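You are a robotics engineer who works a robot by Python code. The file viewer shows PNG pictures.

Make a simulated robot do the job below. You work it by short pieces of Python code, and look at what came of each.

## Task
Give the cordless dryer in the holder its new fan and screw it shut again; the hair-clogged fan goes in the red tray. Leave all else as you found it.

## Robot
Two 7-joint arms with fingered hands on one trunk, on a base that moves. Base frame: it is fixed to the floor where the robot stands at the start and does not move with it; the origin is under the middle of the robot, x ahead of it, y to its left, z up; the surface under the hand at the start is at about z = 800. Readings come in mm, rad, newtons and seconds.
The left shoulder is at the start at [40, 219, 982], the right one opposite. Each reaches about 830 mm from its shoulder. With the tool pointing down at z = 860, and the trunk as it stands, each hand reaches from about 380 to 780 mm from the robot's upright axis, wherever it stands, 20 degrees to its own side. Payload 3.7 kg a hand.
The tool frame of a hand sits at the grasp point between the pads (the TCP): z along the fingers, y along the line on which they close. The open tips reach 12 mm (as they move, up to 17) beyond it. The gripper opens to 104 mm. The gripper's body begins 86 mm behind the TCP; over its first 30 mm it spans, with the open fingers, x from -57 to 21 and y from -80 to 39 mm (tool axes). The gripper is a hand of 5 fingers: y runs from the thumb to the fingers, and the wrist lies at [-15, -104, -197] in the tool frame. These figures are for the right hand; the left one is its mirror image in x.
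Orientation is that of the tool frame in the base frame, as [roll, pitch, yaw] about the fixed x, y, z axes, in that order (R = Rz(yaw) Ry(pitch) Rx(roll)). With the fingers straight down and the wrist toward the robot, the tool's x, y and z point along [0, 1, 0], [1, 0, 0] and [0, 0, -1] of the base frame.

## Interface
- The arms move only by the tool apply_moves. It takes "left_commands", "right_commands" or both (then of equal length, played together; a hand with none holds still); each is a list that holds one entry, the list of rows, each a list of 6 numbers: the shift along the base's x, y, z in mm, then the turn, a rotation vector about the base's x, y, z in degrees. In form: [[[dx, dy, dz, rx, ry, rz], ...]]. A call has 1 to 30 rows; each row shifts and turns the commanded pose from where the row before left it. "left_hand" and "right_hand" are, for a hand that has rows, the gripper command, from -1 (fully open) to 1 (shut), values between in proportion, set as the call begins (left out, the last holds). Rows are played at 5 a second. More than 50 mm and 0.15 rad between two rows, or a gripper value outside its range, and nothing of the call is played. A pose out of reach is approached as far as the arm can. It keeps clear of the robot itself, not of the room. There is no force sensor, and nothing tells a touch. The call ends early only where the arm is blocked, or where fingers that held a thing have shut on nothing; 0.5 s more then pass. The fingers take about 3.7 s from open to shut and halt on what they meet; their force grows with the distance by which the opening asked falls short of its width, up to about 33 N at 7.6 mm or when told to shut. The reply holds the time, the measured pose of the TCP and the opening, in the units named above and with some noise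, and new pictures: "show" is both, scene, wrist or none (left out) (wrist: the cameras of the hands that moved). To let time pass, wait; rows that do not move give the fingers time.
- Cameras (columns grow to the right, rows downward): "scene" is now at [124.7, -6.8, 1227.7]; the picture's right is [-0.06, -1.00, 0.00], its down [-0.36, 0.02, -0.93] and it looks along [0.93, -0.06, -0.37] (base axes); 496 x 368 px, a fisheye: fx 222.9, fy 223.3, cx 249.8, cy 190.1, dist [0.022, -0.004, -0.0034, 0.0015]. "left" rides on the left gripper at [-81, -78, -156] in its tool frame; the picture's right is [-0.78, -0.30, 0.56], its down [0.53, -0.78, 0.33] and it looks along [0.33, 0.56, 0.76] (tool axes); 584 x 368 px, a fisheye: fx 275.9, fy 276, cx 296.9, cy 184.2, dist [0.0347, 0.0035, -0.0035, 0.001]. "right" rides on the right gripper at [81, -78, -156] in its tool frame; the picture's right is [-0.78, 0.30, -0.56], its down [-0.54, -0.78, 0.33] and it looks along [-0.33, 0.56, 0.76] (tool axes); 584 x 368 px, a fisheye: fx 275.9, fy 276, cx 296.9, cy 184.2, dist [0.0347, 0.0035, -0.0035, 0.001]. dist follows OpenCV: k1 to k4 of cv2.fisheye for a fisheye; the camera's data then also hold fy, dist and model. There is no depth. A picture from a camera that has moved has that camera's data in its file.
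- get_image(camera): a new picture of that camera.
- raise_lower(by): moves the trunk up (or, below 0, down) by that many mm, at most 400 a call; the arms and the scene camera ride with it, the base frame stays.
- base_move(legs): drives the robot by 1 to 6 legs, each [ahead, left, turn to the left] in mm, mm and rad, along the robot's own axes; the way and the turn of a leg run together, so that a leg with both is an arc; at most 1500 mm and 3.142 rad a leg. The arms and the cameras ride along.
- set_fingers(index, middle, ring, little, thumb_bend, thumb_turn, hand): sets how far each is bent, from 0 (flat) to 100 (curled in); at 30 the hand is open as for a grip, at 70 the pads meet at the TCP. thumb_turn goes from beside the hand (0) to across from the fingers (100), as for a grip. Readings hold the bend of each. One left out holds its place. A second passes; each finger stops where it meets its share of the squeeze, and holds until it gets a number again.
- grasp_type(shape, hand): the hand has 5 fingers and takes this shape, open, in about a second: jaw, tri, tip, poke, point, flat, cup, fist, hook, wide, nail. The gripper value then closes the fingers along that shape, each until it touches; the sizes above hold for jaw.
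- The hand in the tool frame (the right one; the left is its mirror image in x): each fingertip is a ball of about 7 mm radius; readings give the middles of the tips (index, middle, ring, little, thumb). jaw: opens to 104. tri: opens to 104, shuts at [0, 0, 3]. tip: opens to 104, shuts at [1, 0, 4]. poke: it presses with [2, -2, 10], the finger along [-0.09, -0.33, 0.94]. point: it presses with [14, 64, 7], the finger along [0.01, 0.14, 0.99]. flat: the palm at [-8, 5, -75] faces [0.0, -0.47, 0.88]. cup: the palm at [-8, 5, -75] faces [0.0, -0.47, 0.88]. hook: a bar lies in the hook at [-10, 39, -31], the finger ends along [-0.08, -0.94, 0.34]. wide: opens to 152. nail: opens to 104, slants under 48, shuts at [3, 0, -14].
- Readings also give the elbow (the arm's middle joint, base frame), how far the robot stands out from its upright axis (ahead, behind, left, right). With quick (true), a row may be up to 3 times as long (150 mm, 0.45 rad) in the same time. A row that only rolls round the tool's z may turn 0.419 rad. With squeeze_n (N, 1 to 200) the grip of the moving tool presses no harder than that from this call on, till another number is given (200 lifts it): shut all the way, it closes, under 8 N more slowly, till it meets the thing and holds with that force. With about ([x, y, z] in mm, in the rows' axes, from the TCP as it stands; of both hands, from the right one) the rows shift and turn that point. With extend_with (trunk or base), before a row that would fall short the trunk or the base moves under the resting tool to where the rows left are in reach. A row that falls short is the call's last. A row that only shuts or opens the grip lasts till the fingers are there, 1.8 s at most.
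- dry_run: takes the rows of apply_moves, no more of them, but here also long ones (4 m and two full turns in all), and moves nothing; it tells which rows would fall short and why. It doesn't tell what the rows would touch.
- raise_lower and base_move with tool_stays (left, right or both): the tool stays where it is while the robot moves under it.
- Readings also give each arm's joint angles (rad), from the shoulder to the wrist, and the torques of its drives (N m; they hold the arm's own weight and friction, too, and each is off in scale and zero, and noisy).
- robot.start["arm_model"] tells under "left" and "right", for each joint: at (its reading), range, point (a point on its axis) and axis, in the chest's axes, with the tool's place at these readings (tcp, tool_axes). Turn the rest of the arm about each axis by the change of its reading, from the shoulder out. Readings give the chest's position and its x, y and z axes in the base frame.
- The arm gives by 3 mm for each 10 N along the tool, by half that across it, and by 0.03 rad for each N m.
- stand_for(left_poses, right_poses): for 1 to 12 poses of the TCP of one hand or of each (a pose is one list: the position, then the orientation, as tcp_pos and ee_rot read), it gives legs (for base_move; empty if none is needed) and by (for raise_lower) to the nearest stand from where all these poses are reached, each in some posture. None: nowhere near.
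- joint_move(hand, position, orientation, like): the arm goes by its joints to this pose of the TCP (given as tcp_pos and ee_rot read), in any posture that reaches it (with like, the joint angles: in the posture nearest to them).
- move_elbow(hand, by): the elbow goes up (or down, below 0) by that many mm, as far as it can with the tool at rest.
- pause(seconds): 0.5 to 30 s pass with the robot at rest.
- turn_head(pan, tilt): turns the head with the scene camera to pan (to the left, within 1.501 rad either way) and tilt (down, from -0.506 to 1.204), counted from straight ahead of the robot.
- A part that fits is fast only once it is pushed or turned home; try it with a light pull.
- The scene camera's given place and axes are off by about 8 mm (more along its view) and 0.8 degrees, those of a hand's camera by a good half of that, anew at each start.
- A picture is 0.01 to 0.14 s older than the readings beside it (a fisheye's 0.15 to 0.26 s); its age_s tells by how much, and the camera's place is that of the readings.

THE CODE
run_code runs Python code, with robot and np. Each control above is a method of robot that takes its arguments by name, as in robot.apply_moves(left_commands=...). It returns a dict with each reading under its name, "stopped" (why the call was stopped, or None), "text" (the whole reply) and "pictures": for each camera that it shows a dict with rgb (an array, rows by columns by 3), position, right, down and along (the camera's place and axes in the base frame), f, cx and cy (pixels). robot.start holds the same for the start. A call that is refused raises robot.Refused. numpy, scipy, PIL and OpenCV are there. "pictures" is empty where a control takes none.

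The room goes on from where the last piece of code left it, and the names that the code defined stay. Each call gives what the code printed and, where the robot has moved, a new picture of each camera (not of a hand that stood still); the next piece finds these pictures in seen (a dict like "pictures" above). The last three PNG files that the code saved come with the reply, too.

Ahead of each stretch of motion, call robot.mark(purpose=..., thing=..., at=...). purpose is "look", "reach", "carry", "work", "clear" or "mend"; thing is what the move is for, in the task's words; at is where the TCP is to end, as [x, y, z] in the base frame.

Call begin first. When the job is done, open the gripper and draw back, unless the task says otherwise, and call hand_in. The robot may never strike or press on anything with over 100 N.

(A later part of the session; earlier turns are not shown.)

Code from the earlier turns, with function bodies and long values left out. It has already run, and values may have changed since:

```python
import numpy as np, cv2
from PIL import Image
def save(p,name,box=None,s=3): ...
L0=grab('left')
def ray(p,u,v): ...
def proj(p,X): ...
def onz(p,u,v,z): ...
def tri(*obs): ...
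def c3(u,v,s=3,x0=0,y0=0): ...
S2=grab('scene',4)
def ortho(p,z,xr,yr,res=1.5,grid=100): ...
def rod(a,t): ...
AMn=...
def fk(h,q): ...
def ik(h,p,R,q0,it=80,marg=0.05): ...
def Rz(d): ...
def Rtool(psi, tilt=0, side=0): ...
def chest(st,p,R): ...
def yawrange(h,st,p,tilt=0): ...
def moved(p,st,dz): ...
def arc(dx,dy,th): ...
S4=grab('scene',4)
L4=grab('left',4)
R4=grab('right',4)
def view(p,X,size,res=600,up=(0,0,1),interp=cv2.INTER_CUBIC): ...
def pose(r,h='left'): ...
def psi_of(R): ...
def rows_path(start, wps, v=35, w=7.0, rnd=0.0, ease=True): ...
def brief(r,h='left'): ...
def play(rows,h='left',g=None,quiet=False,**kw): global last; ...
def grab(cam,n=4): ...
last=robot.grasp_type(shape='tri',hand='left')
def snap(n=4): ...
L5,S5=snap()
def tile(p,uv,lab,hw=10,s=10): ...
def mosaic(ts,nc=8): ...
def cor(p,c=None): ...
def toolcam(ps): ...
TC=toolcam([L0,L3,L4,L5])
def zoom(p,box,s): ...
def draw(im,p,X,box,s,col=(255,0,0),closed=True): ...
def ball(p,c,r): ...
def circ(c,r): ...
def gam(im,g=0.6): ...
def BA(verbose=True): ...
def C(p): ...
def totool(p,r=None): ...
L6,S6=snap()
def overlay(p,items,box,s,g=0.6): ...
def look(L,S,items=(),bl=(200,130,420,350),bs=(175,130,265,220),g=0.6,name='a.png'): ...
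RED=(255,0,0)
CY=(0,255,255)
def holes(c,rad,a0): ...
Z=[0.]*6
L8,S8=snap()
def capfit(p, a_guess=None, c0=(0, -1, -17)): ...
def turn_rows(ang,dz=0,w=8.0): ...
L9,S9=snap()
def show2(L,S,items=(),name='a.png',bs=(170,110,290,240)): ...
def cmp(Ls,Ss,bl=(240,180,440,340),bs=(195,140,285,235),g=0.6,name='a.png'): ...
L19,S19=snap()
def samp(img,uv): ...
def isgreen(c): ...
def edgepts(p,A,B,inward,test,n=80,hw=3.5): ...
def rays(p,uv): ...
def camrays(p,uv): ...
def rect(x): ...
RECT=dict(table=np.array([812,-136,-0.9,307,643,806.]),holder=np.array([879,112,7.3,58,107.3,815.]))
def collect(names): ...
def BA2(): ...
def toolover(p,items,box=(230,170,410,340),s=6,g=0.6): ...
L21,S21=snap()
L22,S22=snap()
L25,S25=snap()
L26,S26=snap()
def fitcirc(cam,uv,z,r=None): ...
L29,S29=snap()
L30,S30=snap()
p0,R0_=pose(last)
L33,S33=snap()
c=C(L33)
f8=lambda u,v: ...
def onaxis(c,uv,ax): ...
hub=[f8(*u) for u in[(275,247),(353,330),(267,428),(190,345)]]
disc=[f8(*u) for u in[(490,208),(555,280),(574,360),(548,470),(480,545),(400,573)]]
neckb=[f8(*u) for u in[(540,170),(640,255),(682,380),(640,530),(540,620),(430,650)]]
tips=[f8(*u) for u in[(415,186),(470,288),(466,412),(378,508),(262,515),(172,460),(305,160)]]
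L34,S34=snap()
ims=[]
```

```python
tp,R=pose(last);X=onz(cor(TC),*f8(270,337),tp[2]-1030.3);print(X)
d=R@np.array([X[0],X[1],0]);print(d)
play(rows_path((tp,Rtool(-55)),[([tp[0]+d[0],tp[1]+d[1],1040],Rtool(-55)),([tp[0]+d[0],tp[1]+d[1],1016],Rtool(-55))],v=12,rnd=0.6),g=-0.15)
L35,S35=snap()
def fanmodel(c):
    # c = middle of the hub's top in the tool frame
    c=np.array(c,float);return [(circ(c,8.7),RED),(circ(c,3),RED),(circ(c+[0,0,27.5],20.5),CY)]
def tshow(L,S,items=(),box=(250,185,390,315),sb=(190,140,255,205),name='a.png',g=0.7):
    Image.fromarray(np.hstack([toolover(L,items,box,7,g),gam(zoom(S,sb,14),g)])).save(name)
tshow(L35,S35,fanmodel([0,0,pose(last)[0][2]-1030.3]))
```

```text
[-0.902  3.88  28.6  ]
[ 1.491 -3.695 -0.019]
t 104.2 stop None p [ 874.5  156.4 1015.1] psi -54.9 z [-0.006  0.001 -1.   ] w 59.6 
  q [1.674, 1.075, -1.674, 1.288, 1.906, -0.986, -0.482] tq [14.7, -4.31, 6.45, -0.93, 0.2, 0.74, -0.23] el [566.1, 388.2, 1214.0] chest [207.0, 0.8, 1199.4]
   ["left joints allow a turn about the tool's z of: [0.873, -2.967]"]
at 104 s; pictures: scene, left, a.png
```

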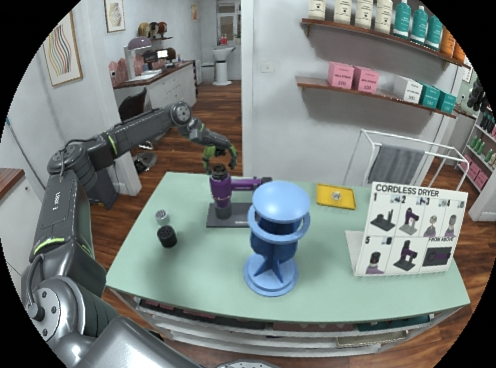

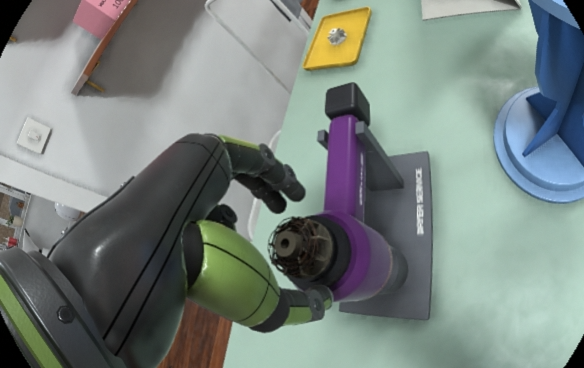

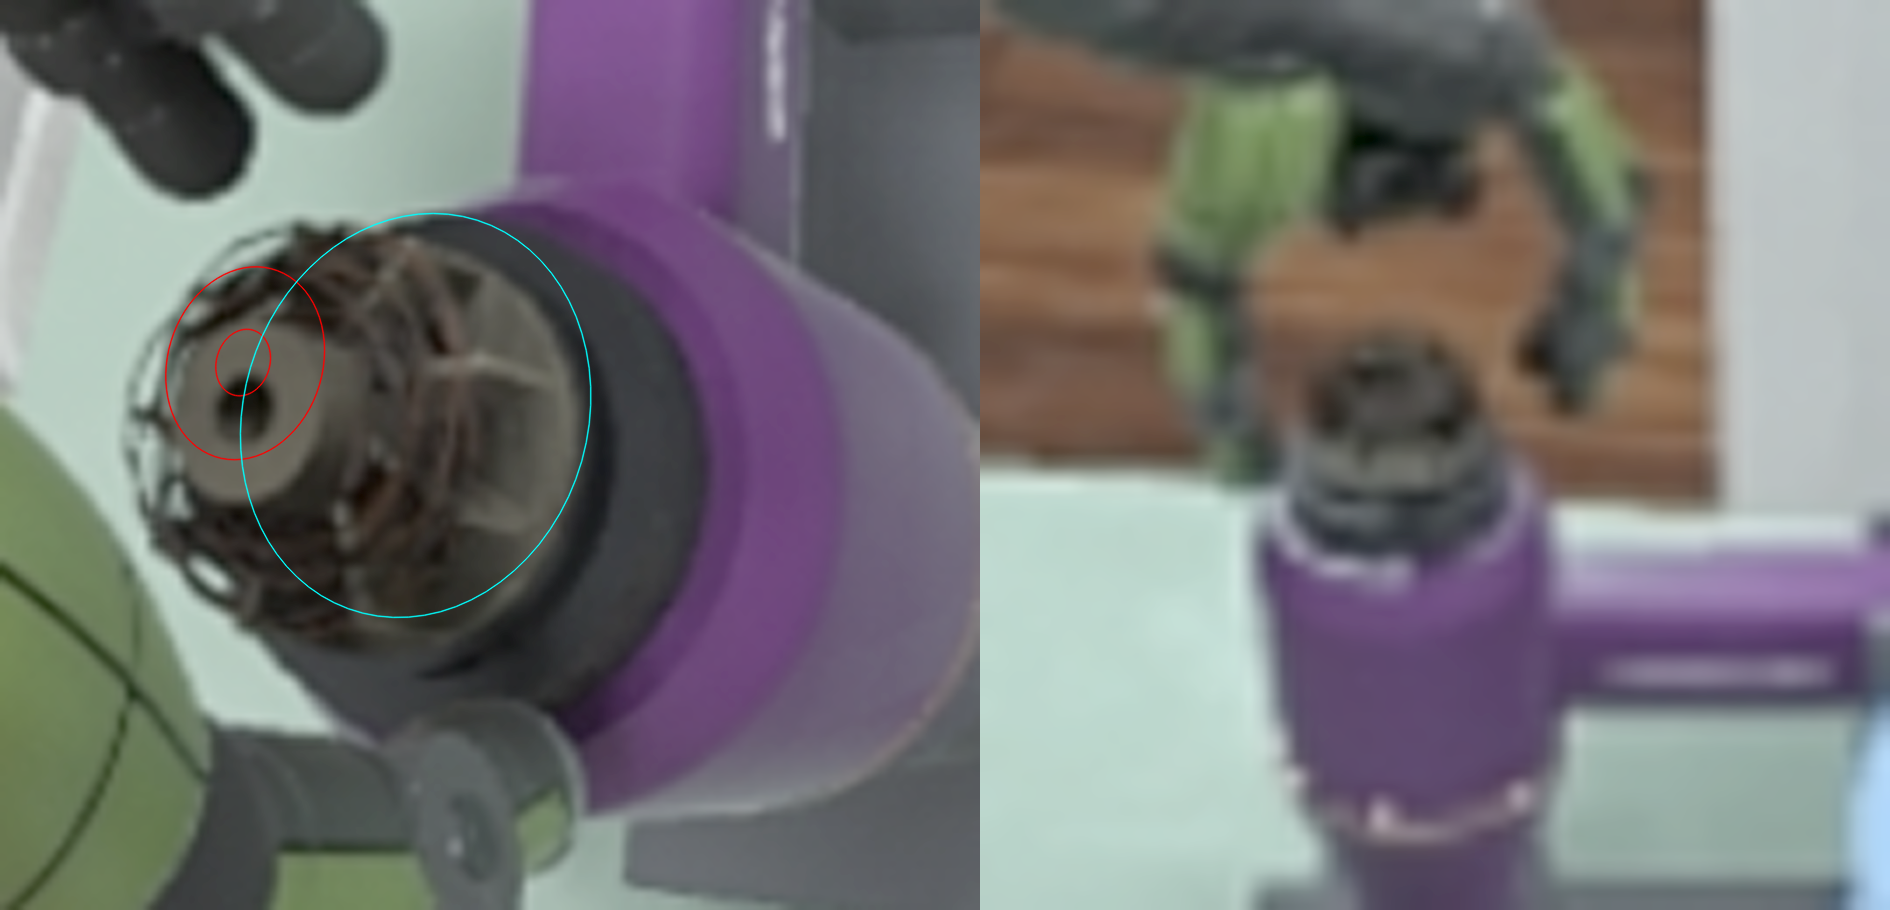

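```python
last=robot.pause(seconds=0.5);brief(last)
L36,S36=snap()
def shift(a,b,box):
    f=lambda p:p['rgb'][box[1]:box[3],box[0]:box[2]].mean(2).astype(np.float32)
    w=np.eye(2,3,dtype=np.float32);cc,w=cv2.findTransformECC(f(a),f(b),w,cv2.MOTION_TRANSLATION,(3,100,1e-5),None,3);return w[:,2],round(cc,3)
print(shift(L35,L36,(290,205,400,285)),shift(L33,L34,(300,200,400,285)))
for p in(L35,L36):print(p['position'],p['age_s'])
print(onz(cor(TC),*c3(244,408,7,250,185),-15.2))
tshow(L36,S36,fanmodel([0,0,pose(last)[0][2]-1030.3]))
```

```text
t 104.7 stop None p [ 874.   156.7 1015.6] psi -54.9 z [-0.006  0.001 -1.   ] w 59.6 
  q [1.674, 1.077, -1.674, 1.292, 1.904, -0.988, -0.48] tq [15.3, -3.11, 6.08, -0.99, 0.26, 0.72, -0.3] el [566.1, 388.2, 1214.0] chest [206.9, 0.9, 1199.4]
(array([-0.657, -0.277], dtype=float32), 0.99) (array([-0.002,  0.002], dtype=float32), 1.0)
[ 766.3  173.2 1171.2] 0.234
[ 765.8  173.6 1171.6] 0.208
[  1.212  -4.012 -15.2  ]
at 105 s; pictures: scene, a.png
```

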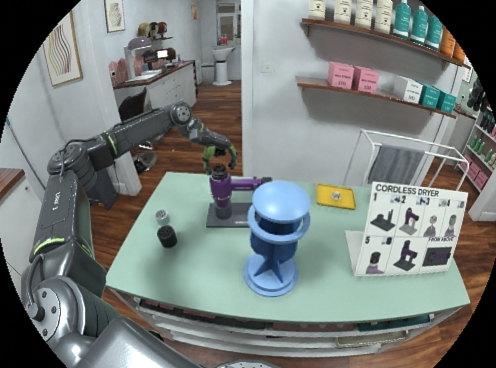

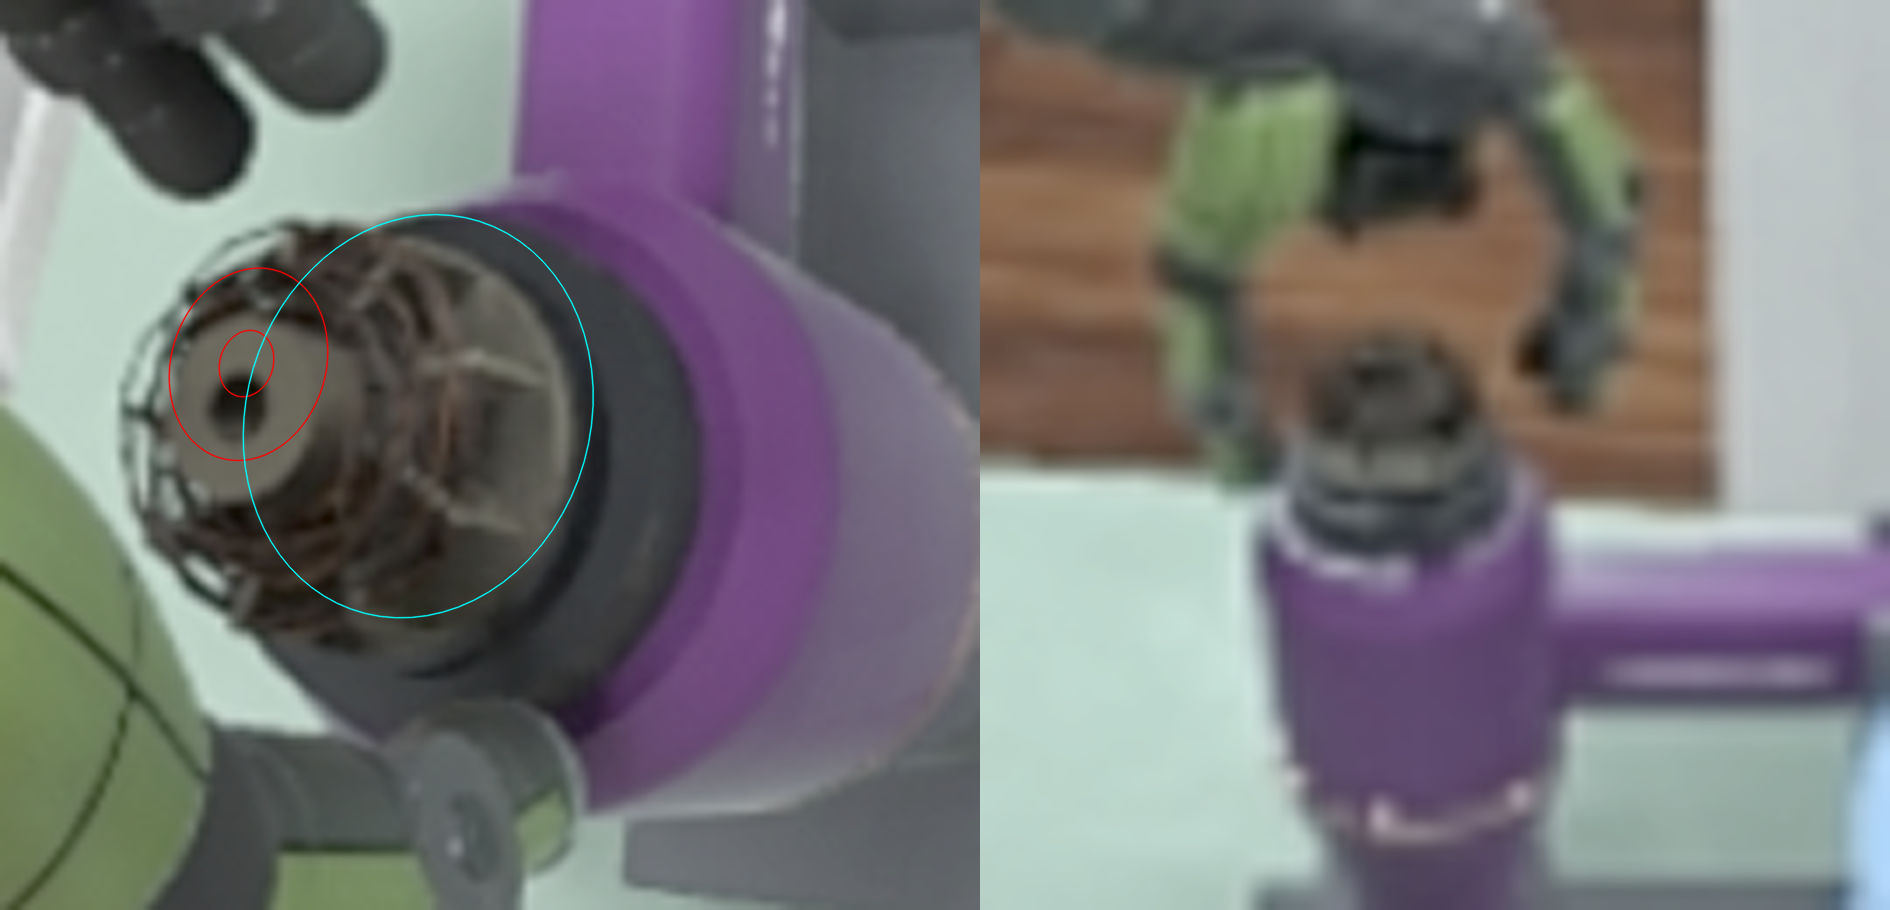

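```python
def snap(n=4,wait=True):
    global last
    if wait:last=robot.pause(seconds=0.5)
    a=grab('left',n);b=grab('scene',n);a['r']=b['r']=last;return a,b
play([[-0.5,1.8,0,0,0,0],[-0.5,1.8,0,0,0,0]],quiet=True)
robot.mark(purpose="work",thing="pull the hair-clogged fan off its shaft",at=[874,160,1065])
play([Z],g=1,squeeze_n=20);print(last['left_fingertips'])
L37,S37=snap();brief(last);print(last['left_fingertips']);fan_on=pose(last)
tshow(L37,S37,fanmodel([0,0,pose(last)[0][2]-1030.3]))
```

```text
t 107.4 stop None p [ 873.   159.4 1015.5] psi -54.9 z [-0.005  0.001 -1.   ] w 30.1 
  q [1.672, 1.087, -1.672, 1.295, 1.908, -0.988, -0.487] tq [14.58, -2.54, 6.1, -1.2, 0.23, 0.57, -0.29] el [562.6, 390.0, 1216.3] chest [207.1, 0.7, 1199.4]
   ["left joints allow a turn about the tool's z of: [0.873, -2.967]"]
[[-10.7, 21.3, 3.9], [8.9, 22.1, 4.5], [24.7, -6.9, -61.1], [36.3, -7.1, -67.1], [1.2, -24.0, 3.6]]
t 107.9 stop None p [ 873.   159.6 1015.5] psi -54.9 z [-0.005  0.001 -1.   ] w 29.6 
  q [1.672, 1.087, -1.67, 1.295, 1.908, -0.99, -0.489] tq [14.72, -3.26, 5.67, -1.25, 0.25, 0.62, -0.28] el [562.6, 390.0, 1216.3] chest [207.1, 0.7, 1199.4]
[[-8.9, 22.4, 3.5], [10.8, 22.4, 4.2], [24.9, -6.7, -63.9], [35.7, -6.9, -69.5], [-0.6, -23.9, 2.7]]
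at 108 s; pictures: scene, left, a.png
```

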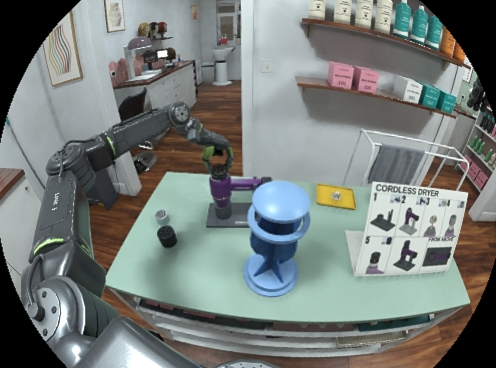

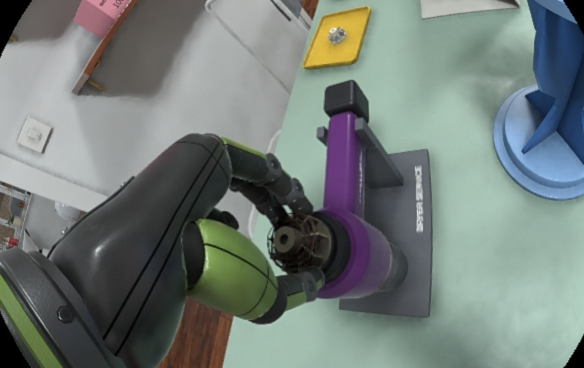

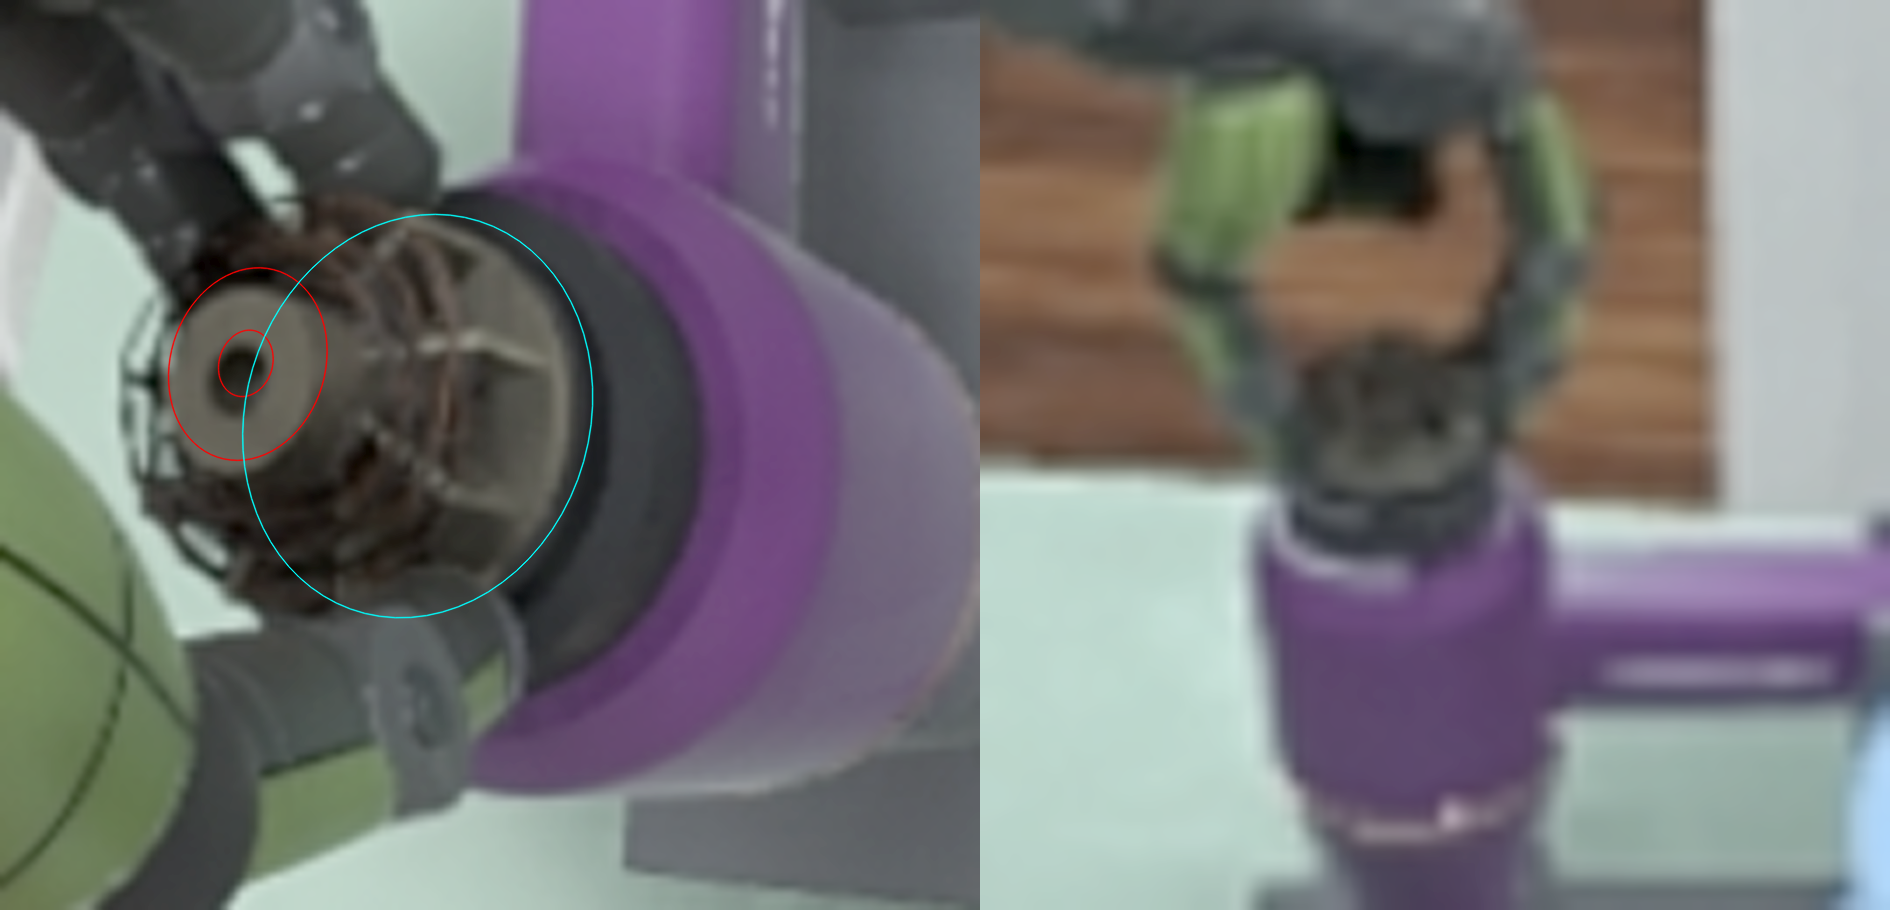

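```python
play([[0,0,d,0,0,0] for d in(2,2,2.5,2.5)])
L38,S38=snap();brief(last);print(last['left_fingertips'])
cmp([L37,L38],[S37,S38],g=0.65)
```

```text
t 109.3 stop None p [ 873.3  160.2 1024. ] psi -54.9 z [-0.006  0.001 -1.   ] w 29.3 
  q [1.688, 1.084, -1.663, 1.293, 1.902, -1.011, -0.48] tq [15.29, -4.2, 5.9, -0.78, 0.22, 0.78, -0.27] el [565.2, 389.2, 1215.1] chest [206.9, 0.9, 1199.4]
   ["left joints allow a turn about the tool's z of: [0.873, -2.967]"]
t 109.8 stop None p [ 873.4  160.  1023.9] psi -54.9 z [-0.006  0.001 -1.   ] w 29.3 
  q [1.688, 1.084, -1.663, 1.293, 1.902, -1.011, -0.48] tq [14.72, -3.66, 5.81, -0.66, 0.22, 0.64, -0.26] el [565.2, 389.2, 1215.1] chest [207.0, 0.9, 1199.4]
[[-7.6, 22.0, 3.7], [9.0, 20.9, 3.7], [24.8, -3.7, -66.4], [37.7, -6.0, -69.5], [-0.7, -23.2, 2.4]]
at 110 s; pictures: scene, left, a.png
```

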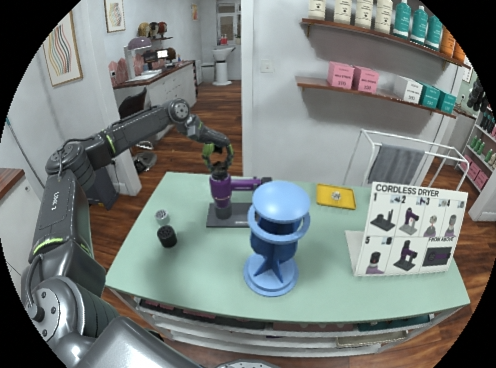

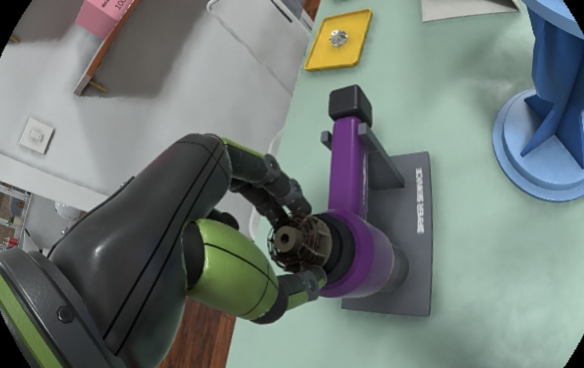

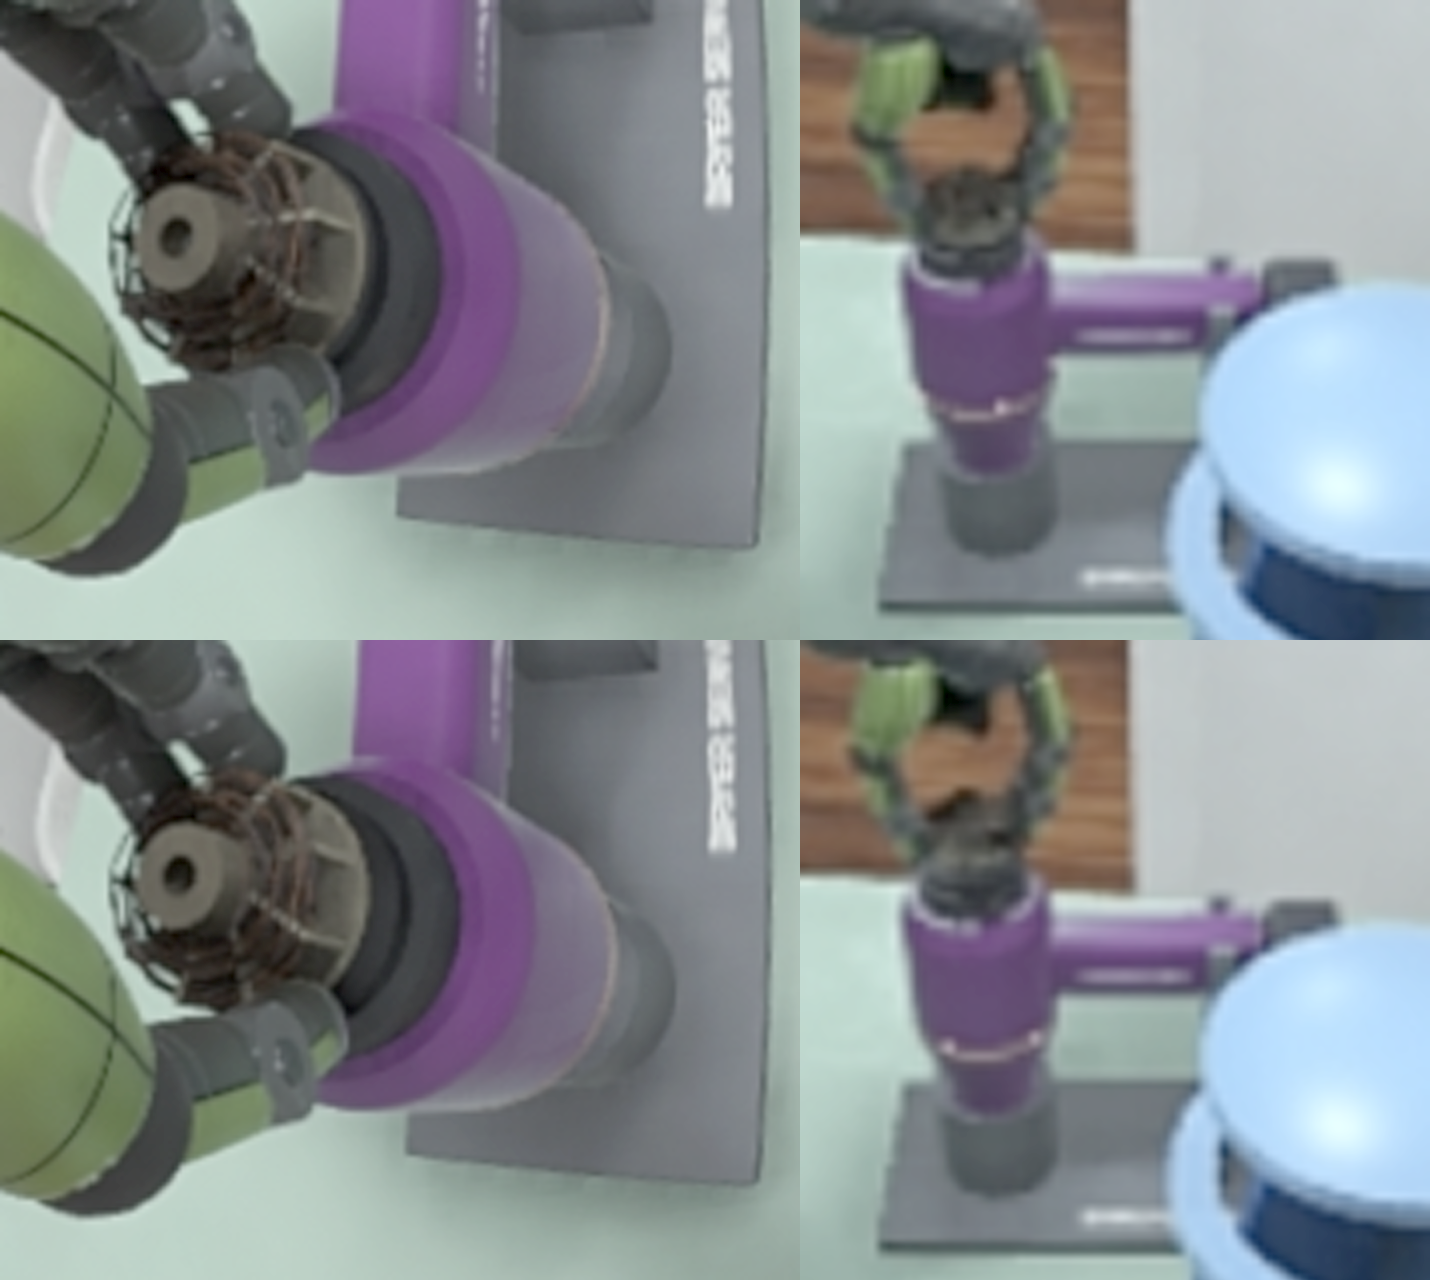

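```python
play([[0,0,d,0,0,0] for d in(3,5,4)],quiet=True)
L39,S39=snap();brief(last)
play([[0,0,d,0,0,0] for d in(5,8,10,8)],quiet=True)
L40,S40=snap();brief(last)
cmp([L39,L40],[S39,S40],g=0.55)
```

```text
t 111.2 stop None p [ 873.3  159.1 1037.3] psi -54.9 z [-0.006  0.001 -1.   ] w 28.2 
  q [1.705, 1.082, -1.653, 1.285, 1.901, -1.04, -0.475] tq [14.96, -3.39, 6.18, -0.5, 0.24, 0.81, -0.31] el [561.6, 389.8, 1219.0] chest [206.9, 0.9, 1199.4]
t 113.1 stop None p [ 874.7  160.3 1067.8] psi -54.9 z [-0.006  0.001 -1.   ] w 28.4 
  q [1.785, 1.07, -1.677, 1.267, 1.92, -1.096, -0.464] tq [14.72, -4.54, 6.33, -0.69, 0.29, 0.78, -0.26] el [567.0, 389.9, 1232.8] chest [206.9, 0.8, 1199.9]
at 113 s; pictures: scene, left, a.png
```

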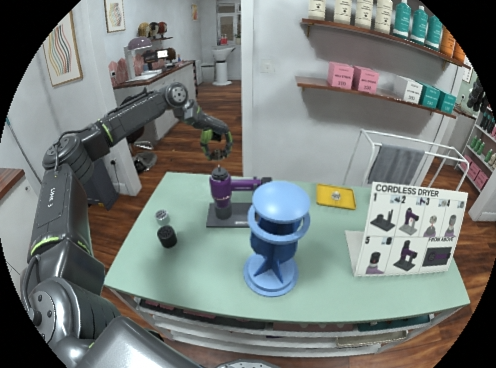

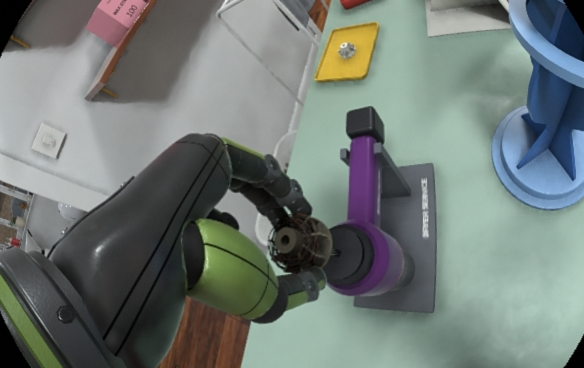

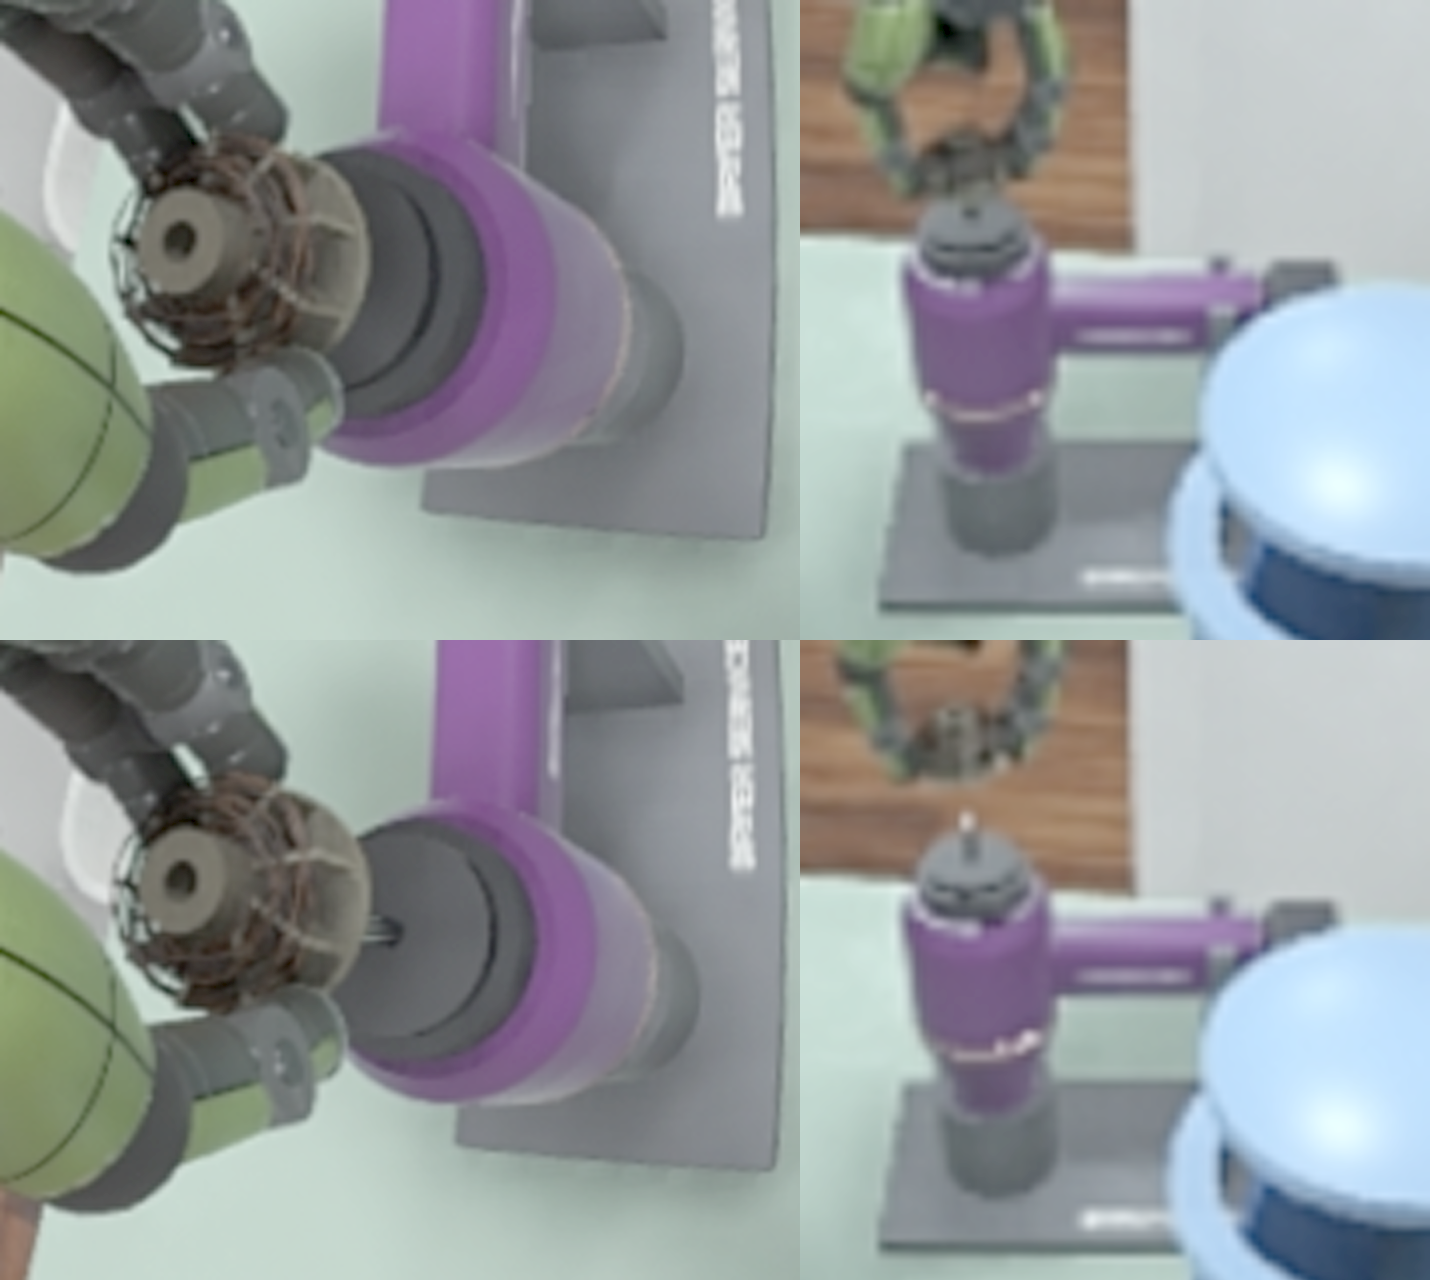

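```python
T=lambda *a:tri(*[(C(p),*c3(u,v)) for p,u,v in a])
print('rack FR top',T((S4,1403,490),(L5,487,134)))
print('rack BR top',T((S4,1358,441),(R4,1196,320)))
print('rack FL top',T((S4,1120,432),(R4,808,180),(L4,1170,88)))
print('shelf L',T((S4,892,255),(L4,648,148)));print('shelf R',T((S4,1366,350),(R4,1272,225)))
print('rack leg FR (L4 ray at z)',[onz(C(L4),*c3(1512,90),z).round() for z in(0,200,400)])
for n,(p,u,v) in dict(cntL=(S2,884,508),cntR=(S2,1255,618),binr=(S2,876,512),thing=(S2,1288,730),thing2=(S2,1275,640),cab=(S2,1305,760)).items():print(n,onz(C(p),*c3(u,v),0).round())
print('bin L5',onz(C(L5),*c3(632,172),0).round(),onz(C(L5),*c3(684,132),0).round(),'counter',onz(C(L5),*c3(735,108),0).round(),'door',onz(C(L5),*c3(600,276),0).round())
print('red rim',[T((L4,*a),(R4,*b),(L5,*c)) for a,b,c in[((1340,262),(690,388),(692,334)),((1452,296),(692,497),(771,246)),((1493,165),(841,508),(707,190)),((1383,145),(828,402),(638,274))]])
print('yellow rim',[T((L4,*a),(R4,*b),(S4,*c)) for a,b,c in[((1168,428),(474,290),(951,553)),((1250,504),(424,382),(948,612)),((1367,387),(580,447),(1067,624)),((1275,320),(614,348),(1059,563))]])
Image.fromarray(np.vstack([ortho(C(p),830,(900,1130),(-700,-170),0.5,50) for p in (L4,R4,L5)])).save('a.png')
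Image.fromarray(np.hstack([ortho(C(p),832,(980,1080),(-340,-240),0.25,10) for p in (L4,R4,L37,L40)])).save('b.png')
```

```text
rack FR top (array([ 1253.6, -1215. ,   951. ]), [5.0, 5.0])
rack BR top (array([ 1498.8, -1280.4,   935.5]), [0.9, 0.9])
rack FL top (array([1275.8, -508.8,  959.3]), [2.7, 9.0, 6.8])
shelf L (array([2091.9, -157. , 1015.1]), [16.2, 16.2])
shelf R (array([ 1591.2, -1282. ,  1129.8]), [1.1, 1.1])
rack leg FR (L4 ray at z) [array([ 1401., -1615.,     0.]), array([ 1306., -1411.,   200.]), array([ 1212., -1208.,   400.])]
cntL [ 1097. -2803.     0.]
cntR [ -640. -2760.     0.]
binr [ 1109. -2737.     0.]
thing [ -712. -2021.     0.]
thing2 [ -720. -2619.     0.]
cab [ -764. -1888.     0.]
bin L5 [ 1602. -3053.     0.] [ 1318. -2947.     0.] counter [ 1094. -2756.     0.] door [ 1867. -2552.     0.]
red rim [(array([1064.6, -469.7,  812.1]), [1.8, 4.5, 4.1]), (array([ 945.2, -494.1,  806.3]), [3.1, 2.3, 1.6]), (array([ 978.6, -659.4,  822.2]), [2.7, 0.8, 2.0]), (array([1101.8, -629.6,  824.9]), [1.5, 4.6, 3.6])]
yellow rim [(array([1105.7, -217.9,  805.3]), [1.2, 1.1, 2.3]), (array([ 988.3, -202.5,  795. ]), [2.8, 1.3, 2.7]), (array([ 961.2, -365.5,  810.8]), [3.3, 2.6, 1.4]), (array([1076. , -374.6,  826.2]), [4.1, 1.7, 2.4])]
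at 113 s; pictures: a.png, b.png
```

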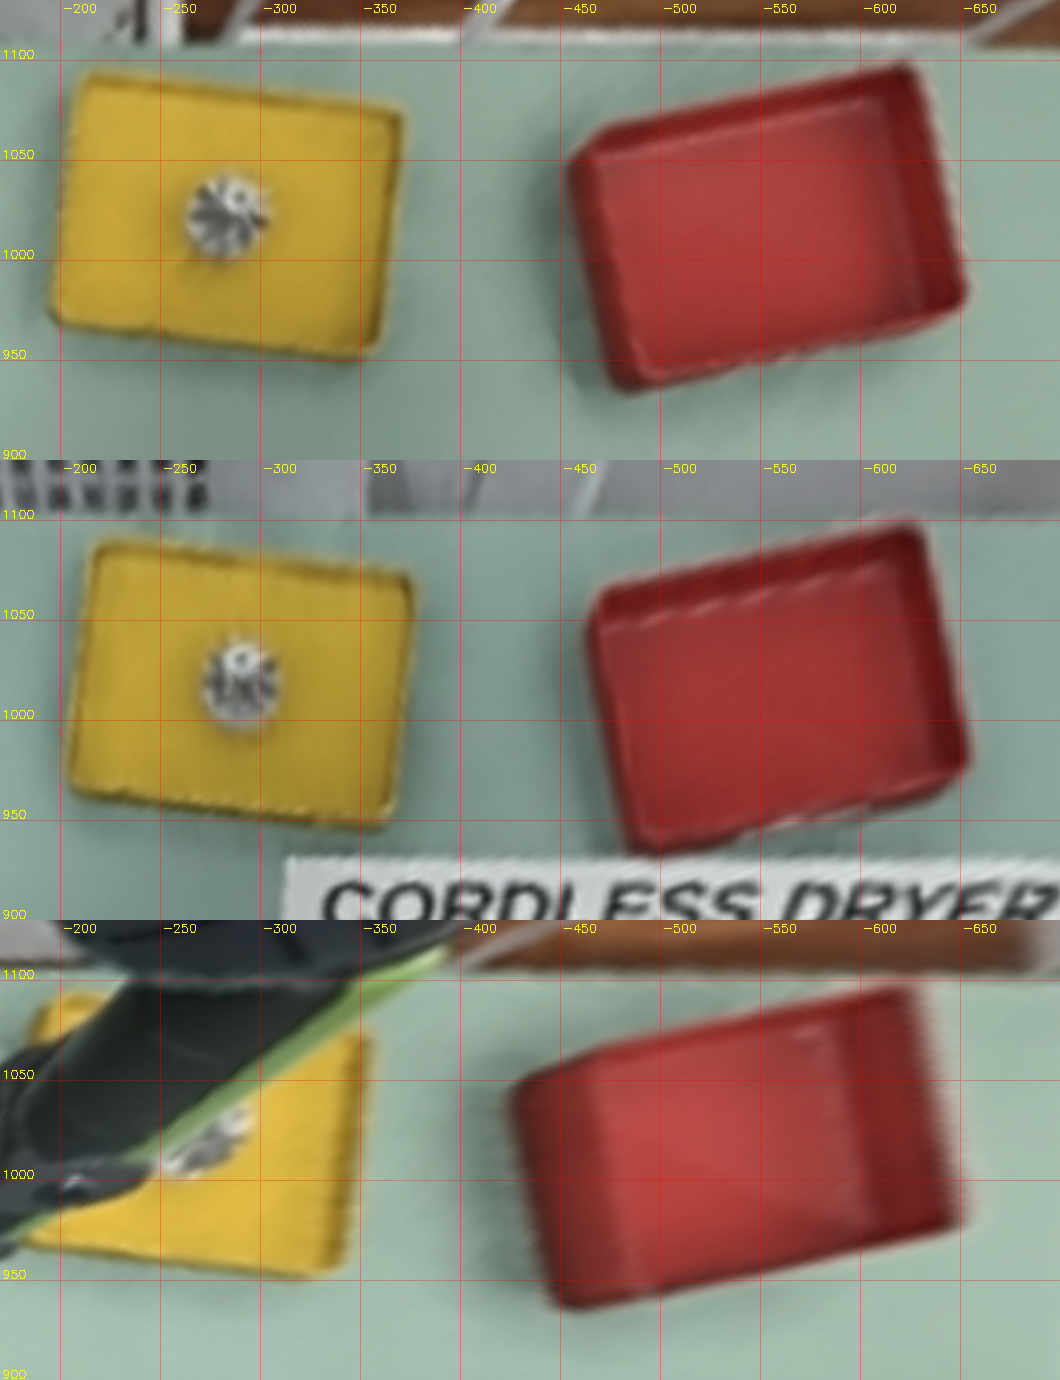

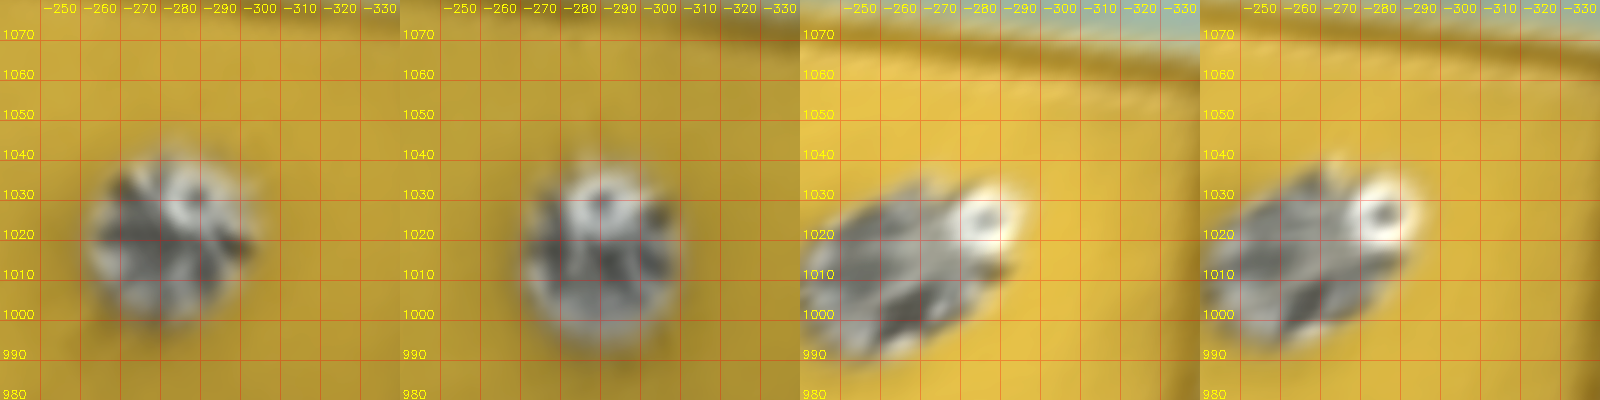

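```python
def segd(P,a,b):
    a=np.array(a,float);b=np.array(b,float);t=np.clip((P-a)@(b-a)/((b-a)@(b-a)),0,1);return np.linalg.norm(P-a-t[:,None]*(b-a),axis=1)
def obst(P):
    xz=P[:,[0,2]];tri_=[(652,800),(803,1069),(848,800)]
    d2=np.minimum(segd(xz,tri_[0],tri_[1]),segd(xz,tri_[1],tri_[2]))
    ins=(xz[:,1]<800+(xz[:,0]-652)*269/151)&(xz[:,1]<800+(848-xz[:,0])*269/45);d2=np.where(ins,0,d2)
    dy=np.maximum(0,np.maximum(P[:,1]+294,-716-P[:,1]));card=np.hypot(d2,dy)
    wig=np.hypot(np.maximum(0,np.hypot(P[:,0]-655,P[:,1]+28)-88),np.maximum(0,P[:,2]-1122))
    rack=np.linalg.norm(np.maximum(0,np.maximum(np.array([1225,-1290,0])-P,P-[1520,-490,965])),axis=1)
    dry=np.linalg.norm(np.maximum(0,np.maximum(np.array([838,-20,800])-P,P-[920,198,1040])),axis=1)
    return dict(card=card,wig=wig,rack=rack,dryer=dry)
def armpts(q,st,h='left'):
    p,R,P,A=fk(h,q);B=Rz(np.degrees(st[2]));o=np.array([st[0],st[1],st[3]])
    L=lambda a,b,n:a+(b-a)*np.linspace(0,1,n)[:,None]
    sx=1 if h=='left' else -1
    parts=[(L(P[1],P[3],10),50),(P[3:4],65),(L(P[3],P[5],14),42),(P[5:6],52),(L(P[6],p+R@[8*sx,10,-80],5),45),(np.array([p+R@[-83*sx,-82,-162]]),28)]
    X=np.vstack([a for a,r in parts]);r=np.concatenate([np.full(len(a),r) for a,r in parts])
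    return X@B.T+o,r,P@B.T+o
def clear(q,st,h='left'):
    X,r,P=armpts(q,st,h);return {k:round(float((d-r).min())) for k,d in obst(X).items()}
def swivel(q):
    P=fk('left',q)[2];n=P[5]-P[1];n/=np.linalg.norm(n);l=np.cross([0,0,1],n);l/=np.linalg.norm(l);u=np.cross(n,l);e=P[3]-P[1];return np.degrees(np.arctan2(e@u,e@l))
print([round(swivel(np.array(p['r']['left_joint angles']))) for p in(L0,L5,L9,L19,L21,L22,L25,L30,L40)])
rs=np.random.RandomState(0);rg=AMn['left']['rng']
seeds=[np.array(p['r']['left_joint angles']) for p in(L22,L30,L40,L21)]+[np.array([2.0,.6,-2.5,1.2,1.0,-.5,1.5]),np.array([2.4,1.0,-2.5,2.0,0.5,-.8,1.8]),np.array([1.8,.8,-2.5,1.0,2.0,-.3,0.5]),np.array([1.2,.6,-1.2,1.0,1.0,-.6,0.5])]
def sols(st,p,R):
    out=[]
    for s in seeds:
        q,e=ik('left',*chest(st,p,R),s,it=40)
        if e<2e-3:out.append((min(clear(q,st).values()),round(swivel(q)),q))
    return sorted(out,key=lambda a:-a[0])
for st in[(900,-1100,0.0,1230),(900,-1100,0.4,1230),(900,-1100,0.8,1230)]:
    for nm,p in(('red',(1025,-560,820)),('fan',(1029,-289,817))):
        print(st,nm,[(psi,[(a,b) for a,b,q in sols(st,p,Rtool(psi))][::3]) for psi in(60,90,120,150)])
for st in[(205,-500,-1.0,1230),(205,-330,-1.0,1230),(205,-250,-1.3,1230)]:
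    for nm,p in(('red',(1025,-520,820)),('fan',(1029,-289,817))):
        print(st,nm,[(psi,[(a,b) for a,b,q in sols(st,p,Rtool(psi))][::3]) for psi in(-60,-30,0)])
```

```text
[-34, -35, 12, 19, 18, 21, -3, 26, -1]
(900, -1100, 0.0, 1230) red [(60, [(94, 78), (-1, 20), (-14, 13)]), (90, [(90, 66), (56, 31), (56, 31)]), (120, [(61, 31), (61, 30), (61, 29)]), (150, [])]
(900, -1100, 0.0, 1230) fan [(60, [(97, 76), (34, 23), (-28, -8)]), (90, [(137, 70), (24, 14), (-28, -16)]), (120, [(138, 55), (138, 55), (17, -21)]), (150, [(131, 73), (131, 73)])]
(900, -1100, 0.4, 1230) red [(60, [(30, 33), (29, 32), (27, 31)]), (90, [(77, 34), (69, 32), (53, 26)]), (120, [(61, 29), (61, 36), (57, 21)]), (150, [(60, 19), (60, 19), (57, 18)])]
(900, -1100, 0.4, 1230) fan [(60, [(64, 50), (62, 49), (52, 41)]), (90, [(93, 53), (82, 48), (63, 38)]), (120, [(105, 54), (93, 46), (76, 36)]), (150, [])]
(900, -1100, 0.8, 1230) red [(60, [(45, 40), (26, 31), (-14, 12)]), (90, [(80, 38), (52, 27), (-1, 7)]), (120, [(61, 25), (61, 35), (-7, 3)]), (150, [(61, 31), (60, 22), (-12, -1)])]
(900, -1100, 0.8, 1230) fan [(60, []), (90, []), (120, []), (150, [])]
(205, -500, -1.0, 1230) red [(-60, []), (-30, [(2, 44), (0, 41), (-3, 36)]), (0, [(4, 53), (1, 48), (-5, 36)])]
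(205, -500, -1.0, 1230) fan [(-60, []), (-30, [(-5, 32)]), (0, [(-3, 59), (-3, 59), (-5, 46)])]
(205, -330, -1.0, 1230) red [(-60, []), (-30, [(-31, 39), (-32, 34), (-33, 24)]), (0, [(-38, 38), (-38, 30), (-38, 50)])]
(205, -330, -1.0, 1230) fan [(-60, []), (-30, [(18, 44), (12, 41), (11, 40)]), (0, [(31, 48), (30, 51), (30, 53)])]
(205, -250, -1.3, 1230) red [(-60, []), (-30, [(-11, 51), (-12, 45), (-14, 37)]), (0, [(-20, 55), (-21, 54), (-25, 37)])]
(205, -250, -1.3, 1230) fan [(-60, [(26, 58)]), (-30, [(34, 51)]), (0, [(41, 45), (40, 50), (40, 50)])]
at 113 s; pictures: none, as the robot has not moved
```

```python
def stand(r):
    c=r['chest position'];a=r['chest axes'][0];return (c[0],c[1],float(np.arctan2(a[1],a[0])),c[2])
def leg_to(r,x,y,h=None):
    s=stand(r);d=Rz(-np.degrees(s[2]))@np.array([x-s[0],y-s[1],0]);return arc(d[0],d[1],0 if h is None else h-s[2])
robot.mark(purpose="carry",thing="hair-clogged fan to the red tray",at=[1020,-560,818])
p0,R0_=pose(last)
rows=rows_path((p0,R0_),[([860,175,1120],Rtool(-40)),([765,275,1200],Rtool(30))],rnd=1.0)
t=robot.dry_run(left_commands=[rows])['text'];print(t)
if t.startswith('every'):
    play(rows)
    X,r_,P=armpts(np.array(last['left_joint angles']),stand(last));print('lowest arm part beyond x=500:',(X[:,2]-r_)[X[:,0]+r_>500].min(),swivel(np.array(last['left_joint angles'])),last['stands out'])
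```

```text
every row is in reach
left fingertips at the last pose, as now bent (base frame): [[786.0, 277.0, 1196.0], [777.0, 293.0, 1197.0], [747.0, 294.0, 1267.0], [740.0, 303.0, 1271.0], [742.0, 262.0, 1197.0]]
t 116.4 stop None p [ 763.9  275.8 1200.2] psi 30.1 z [ 0.001  0.004 -1.   ] w 28.2 
  q [2.232, 1.278, -1.684, 1.843, 1.225, -1.883, 1.246] tq [10.05, -9.15, 6.03, -1.48, -0.59, 0.36, -0.32] el [500.8, 443.8, 1266.3] chest [206.9, 1.3, 1201.2]
   ["left joints allow a turn about the tool's z of: [2.443, -1.222]"]
lowest arm part beyond x=500: 1203.0581224640941 -12.152299028998353 [572.0, 316.0, 585.0, 448.0]
at 116 s; pictures: scene, left
```

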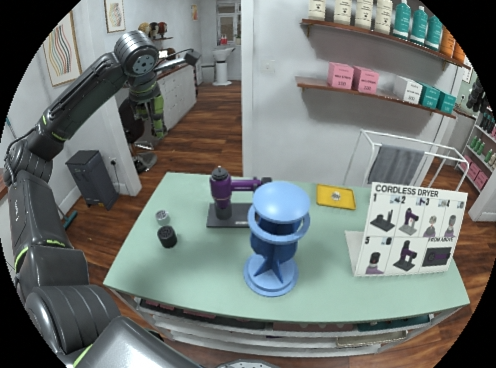

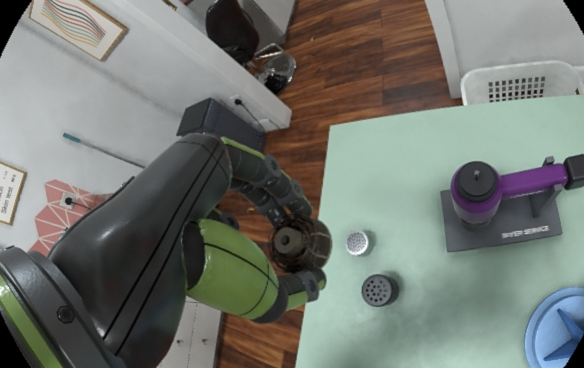

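```python
ST1=stand(last);carry1=pose(last)
lg=leg_to(last,160,-1090);print(lg)
last=robot.base_move(legs=[lg]);brief(last);print(stand(last),last['robot x, y, heading'])
S41=grab('scene',3);R41=grab('right',3)
a=overlay(S41,[(np.vstack([np.linspace(rect(RECT['table'])[i],rect(RECT['table'])[(i+1)%4],20) for i in range(4)]),RED),(circ([860,-1115,0],268),CY)],(0,0,496,368),3,0.85)
Image.fromarray(a).save('a.png')
```

```text
[330.04238734515906, -1041.2527659293432, 0.0]
t 122.2 stop None p [ 706.3 -832.9 1201.1] psi 29.0 z [ 0.002 -0.001 -1.   ] w 28.5 
  q [2.232, 1.276, -1.684, 1.841, 1.227, -1.881, 1.244] tq [9.13, -10.39, 5.39, -1.95, -0.58, 0.45, -0.23] el [446.7, -664.2, 1267.5] chest [143.7, -1095.6, 1201.4]
(143.7, -1095.6, -0.36581684616041865, 1201.4) [140.6, -1102.2, -0.365]
at 122 s; pictures: scene, right, left, a.png
```

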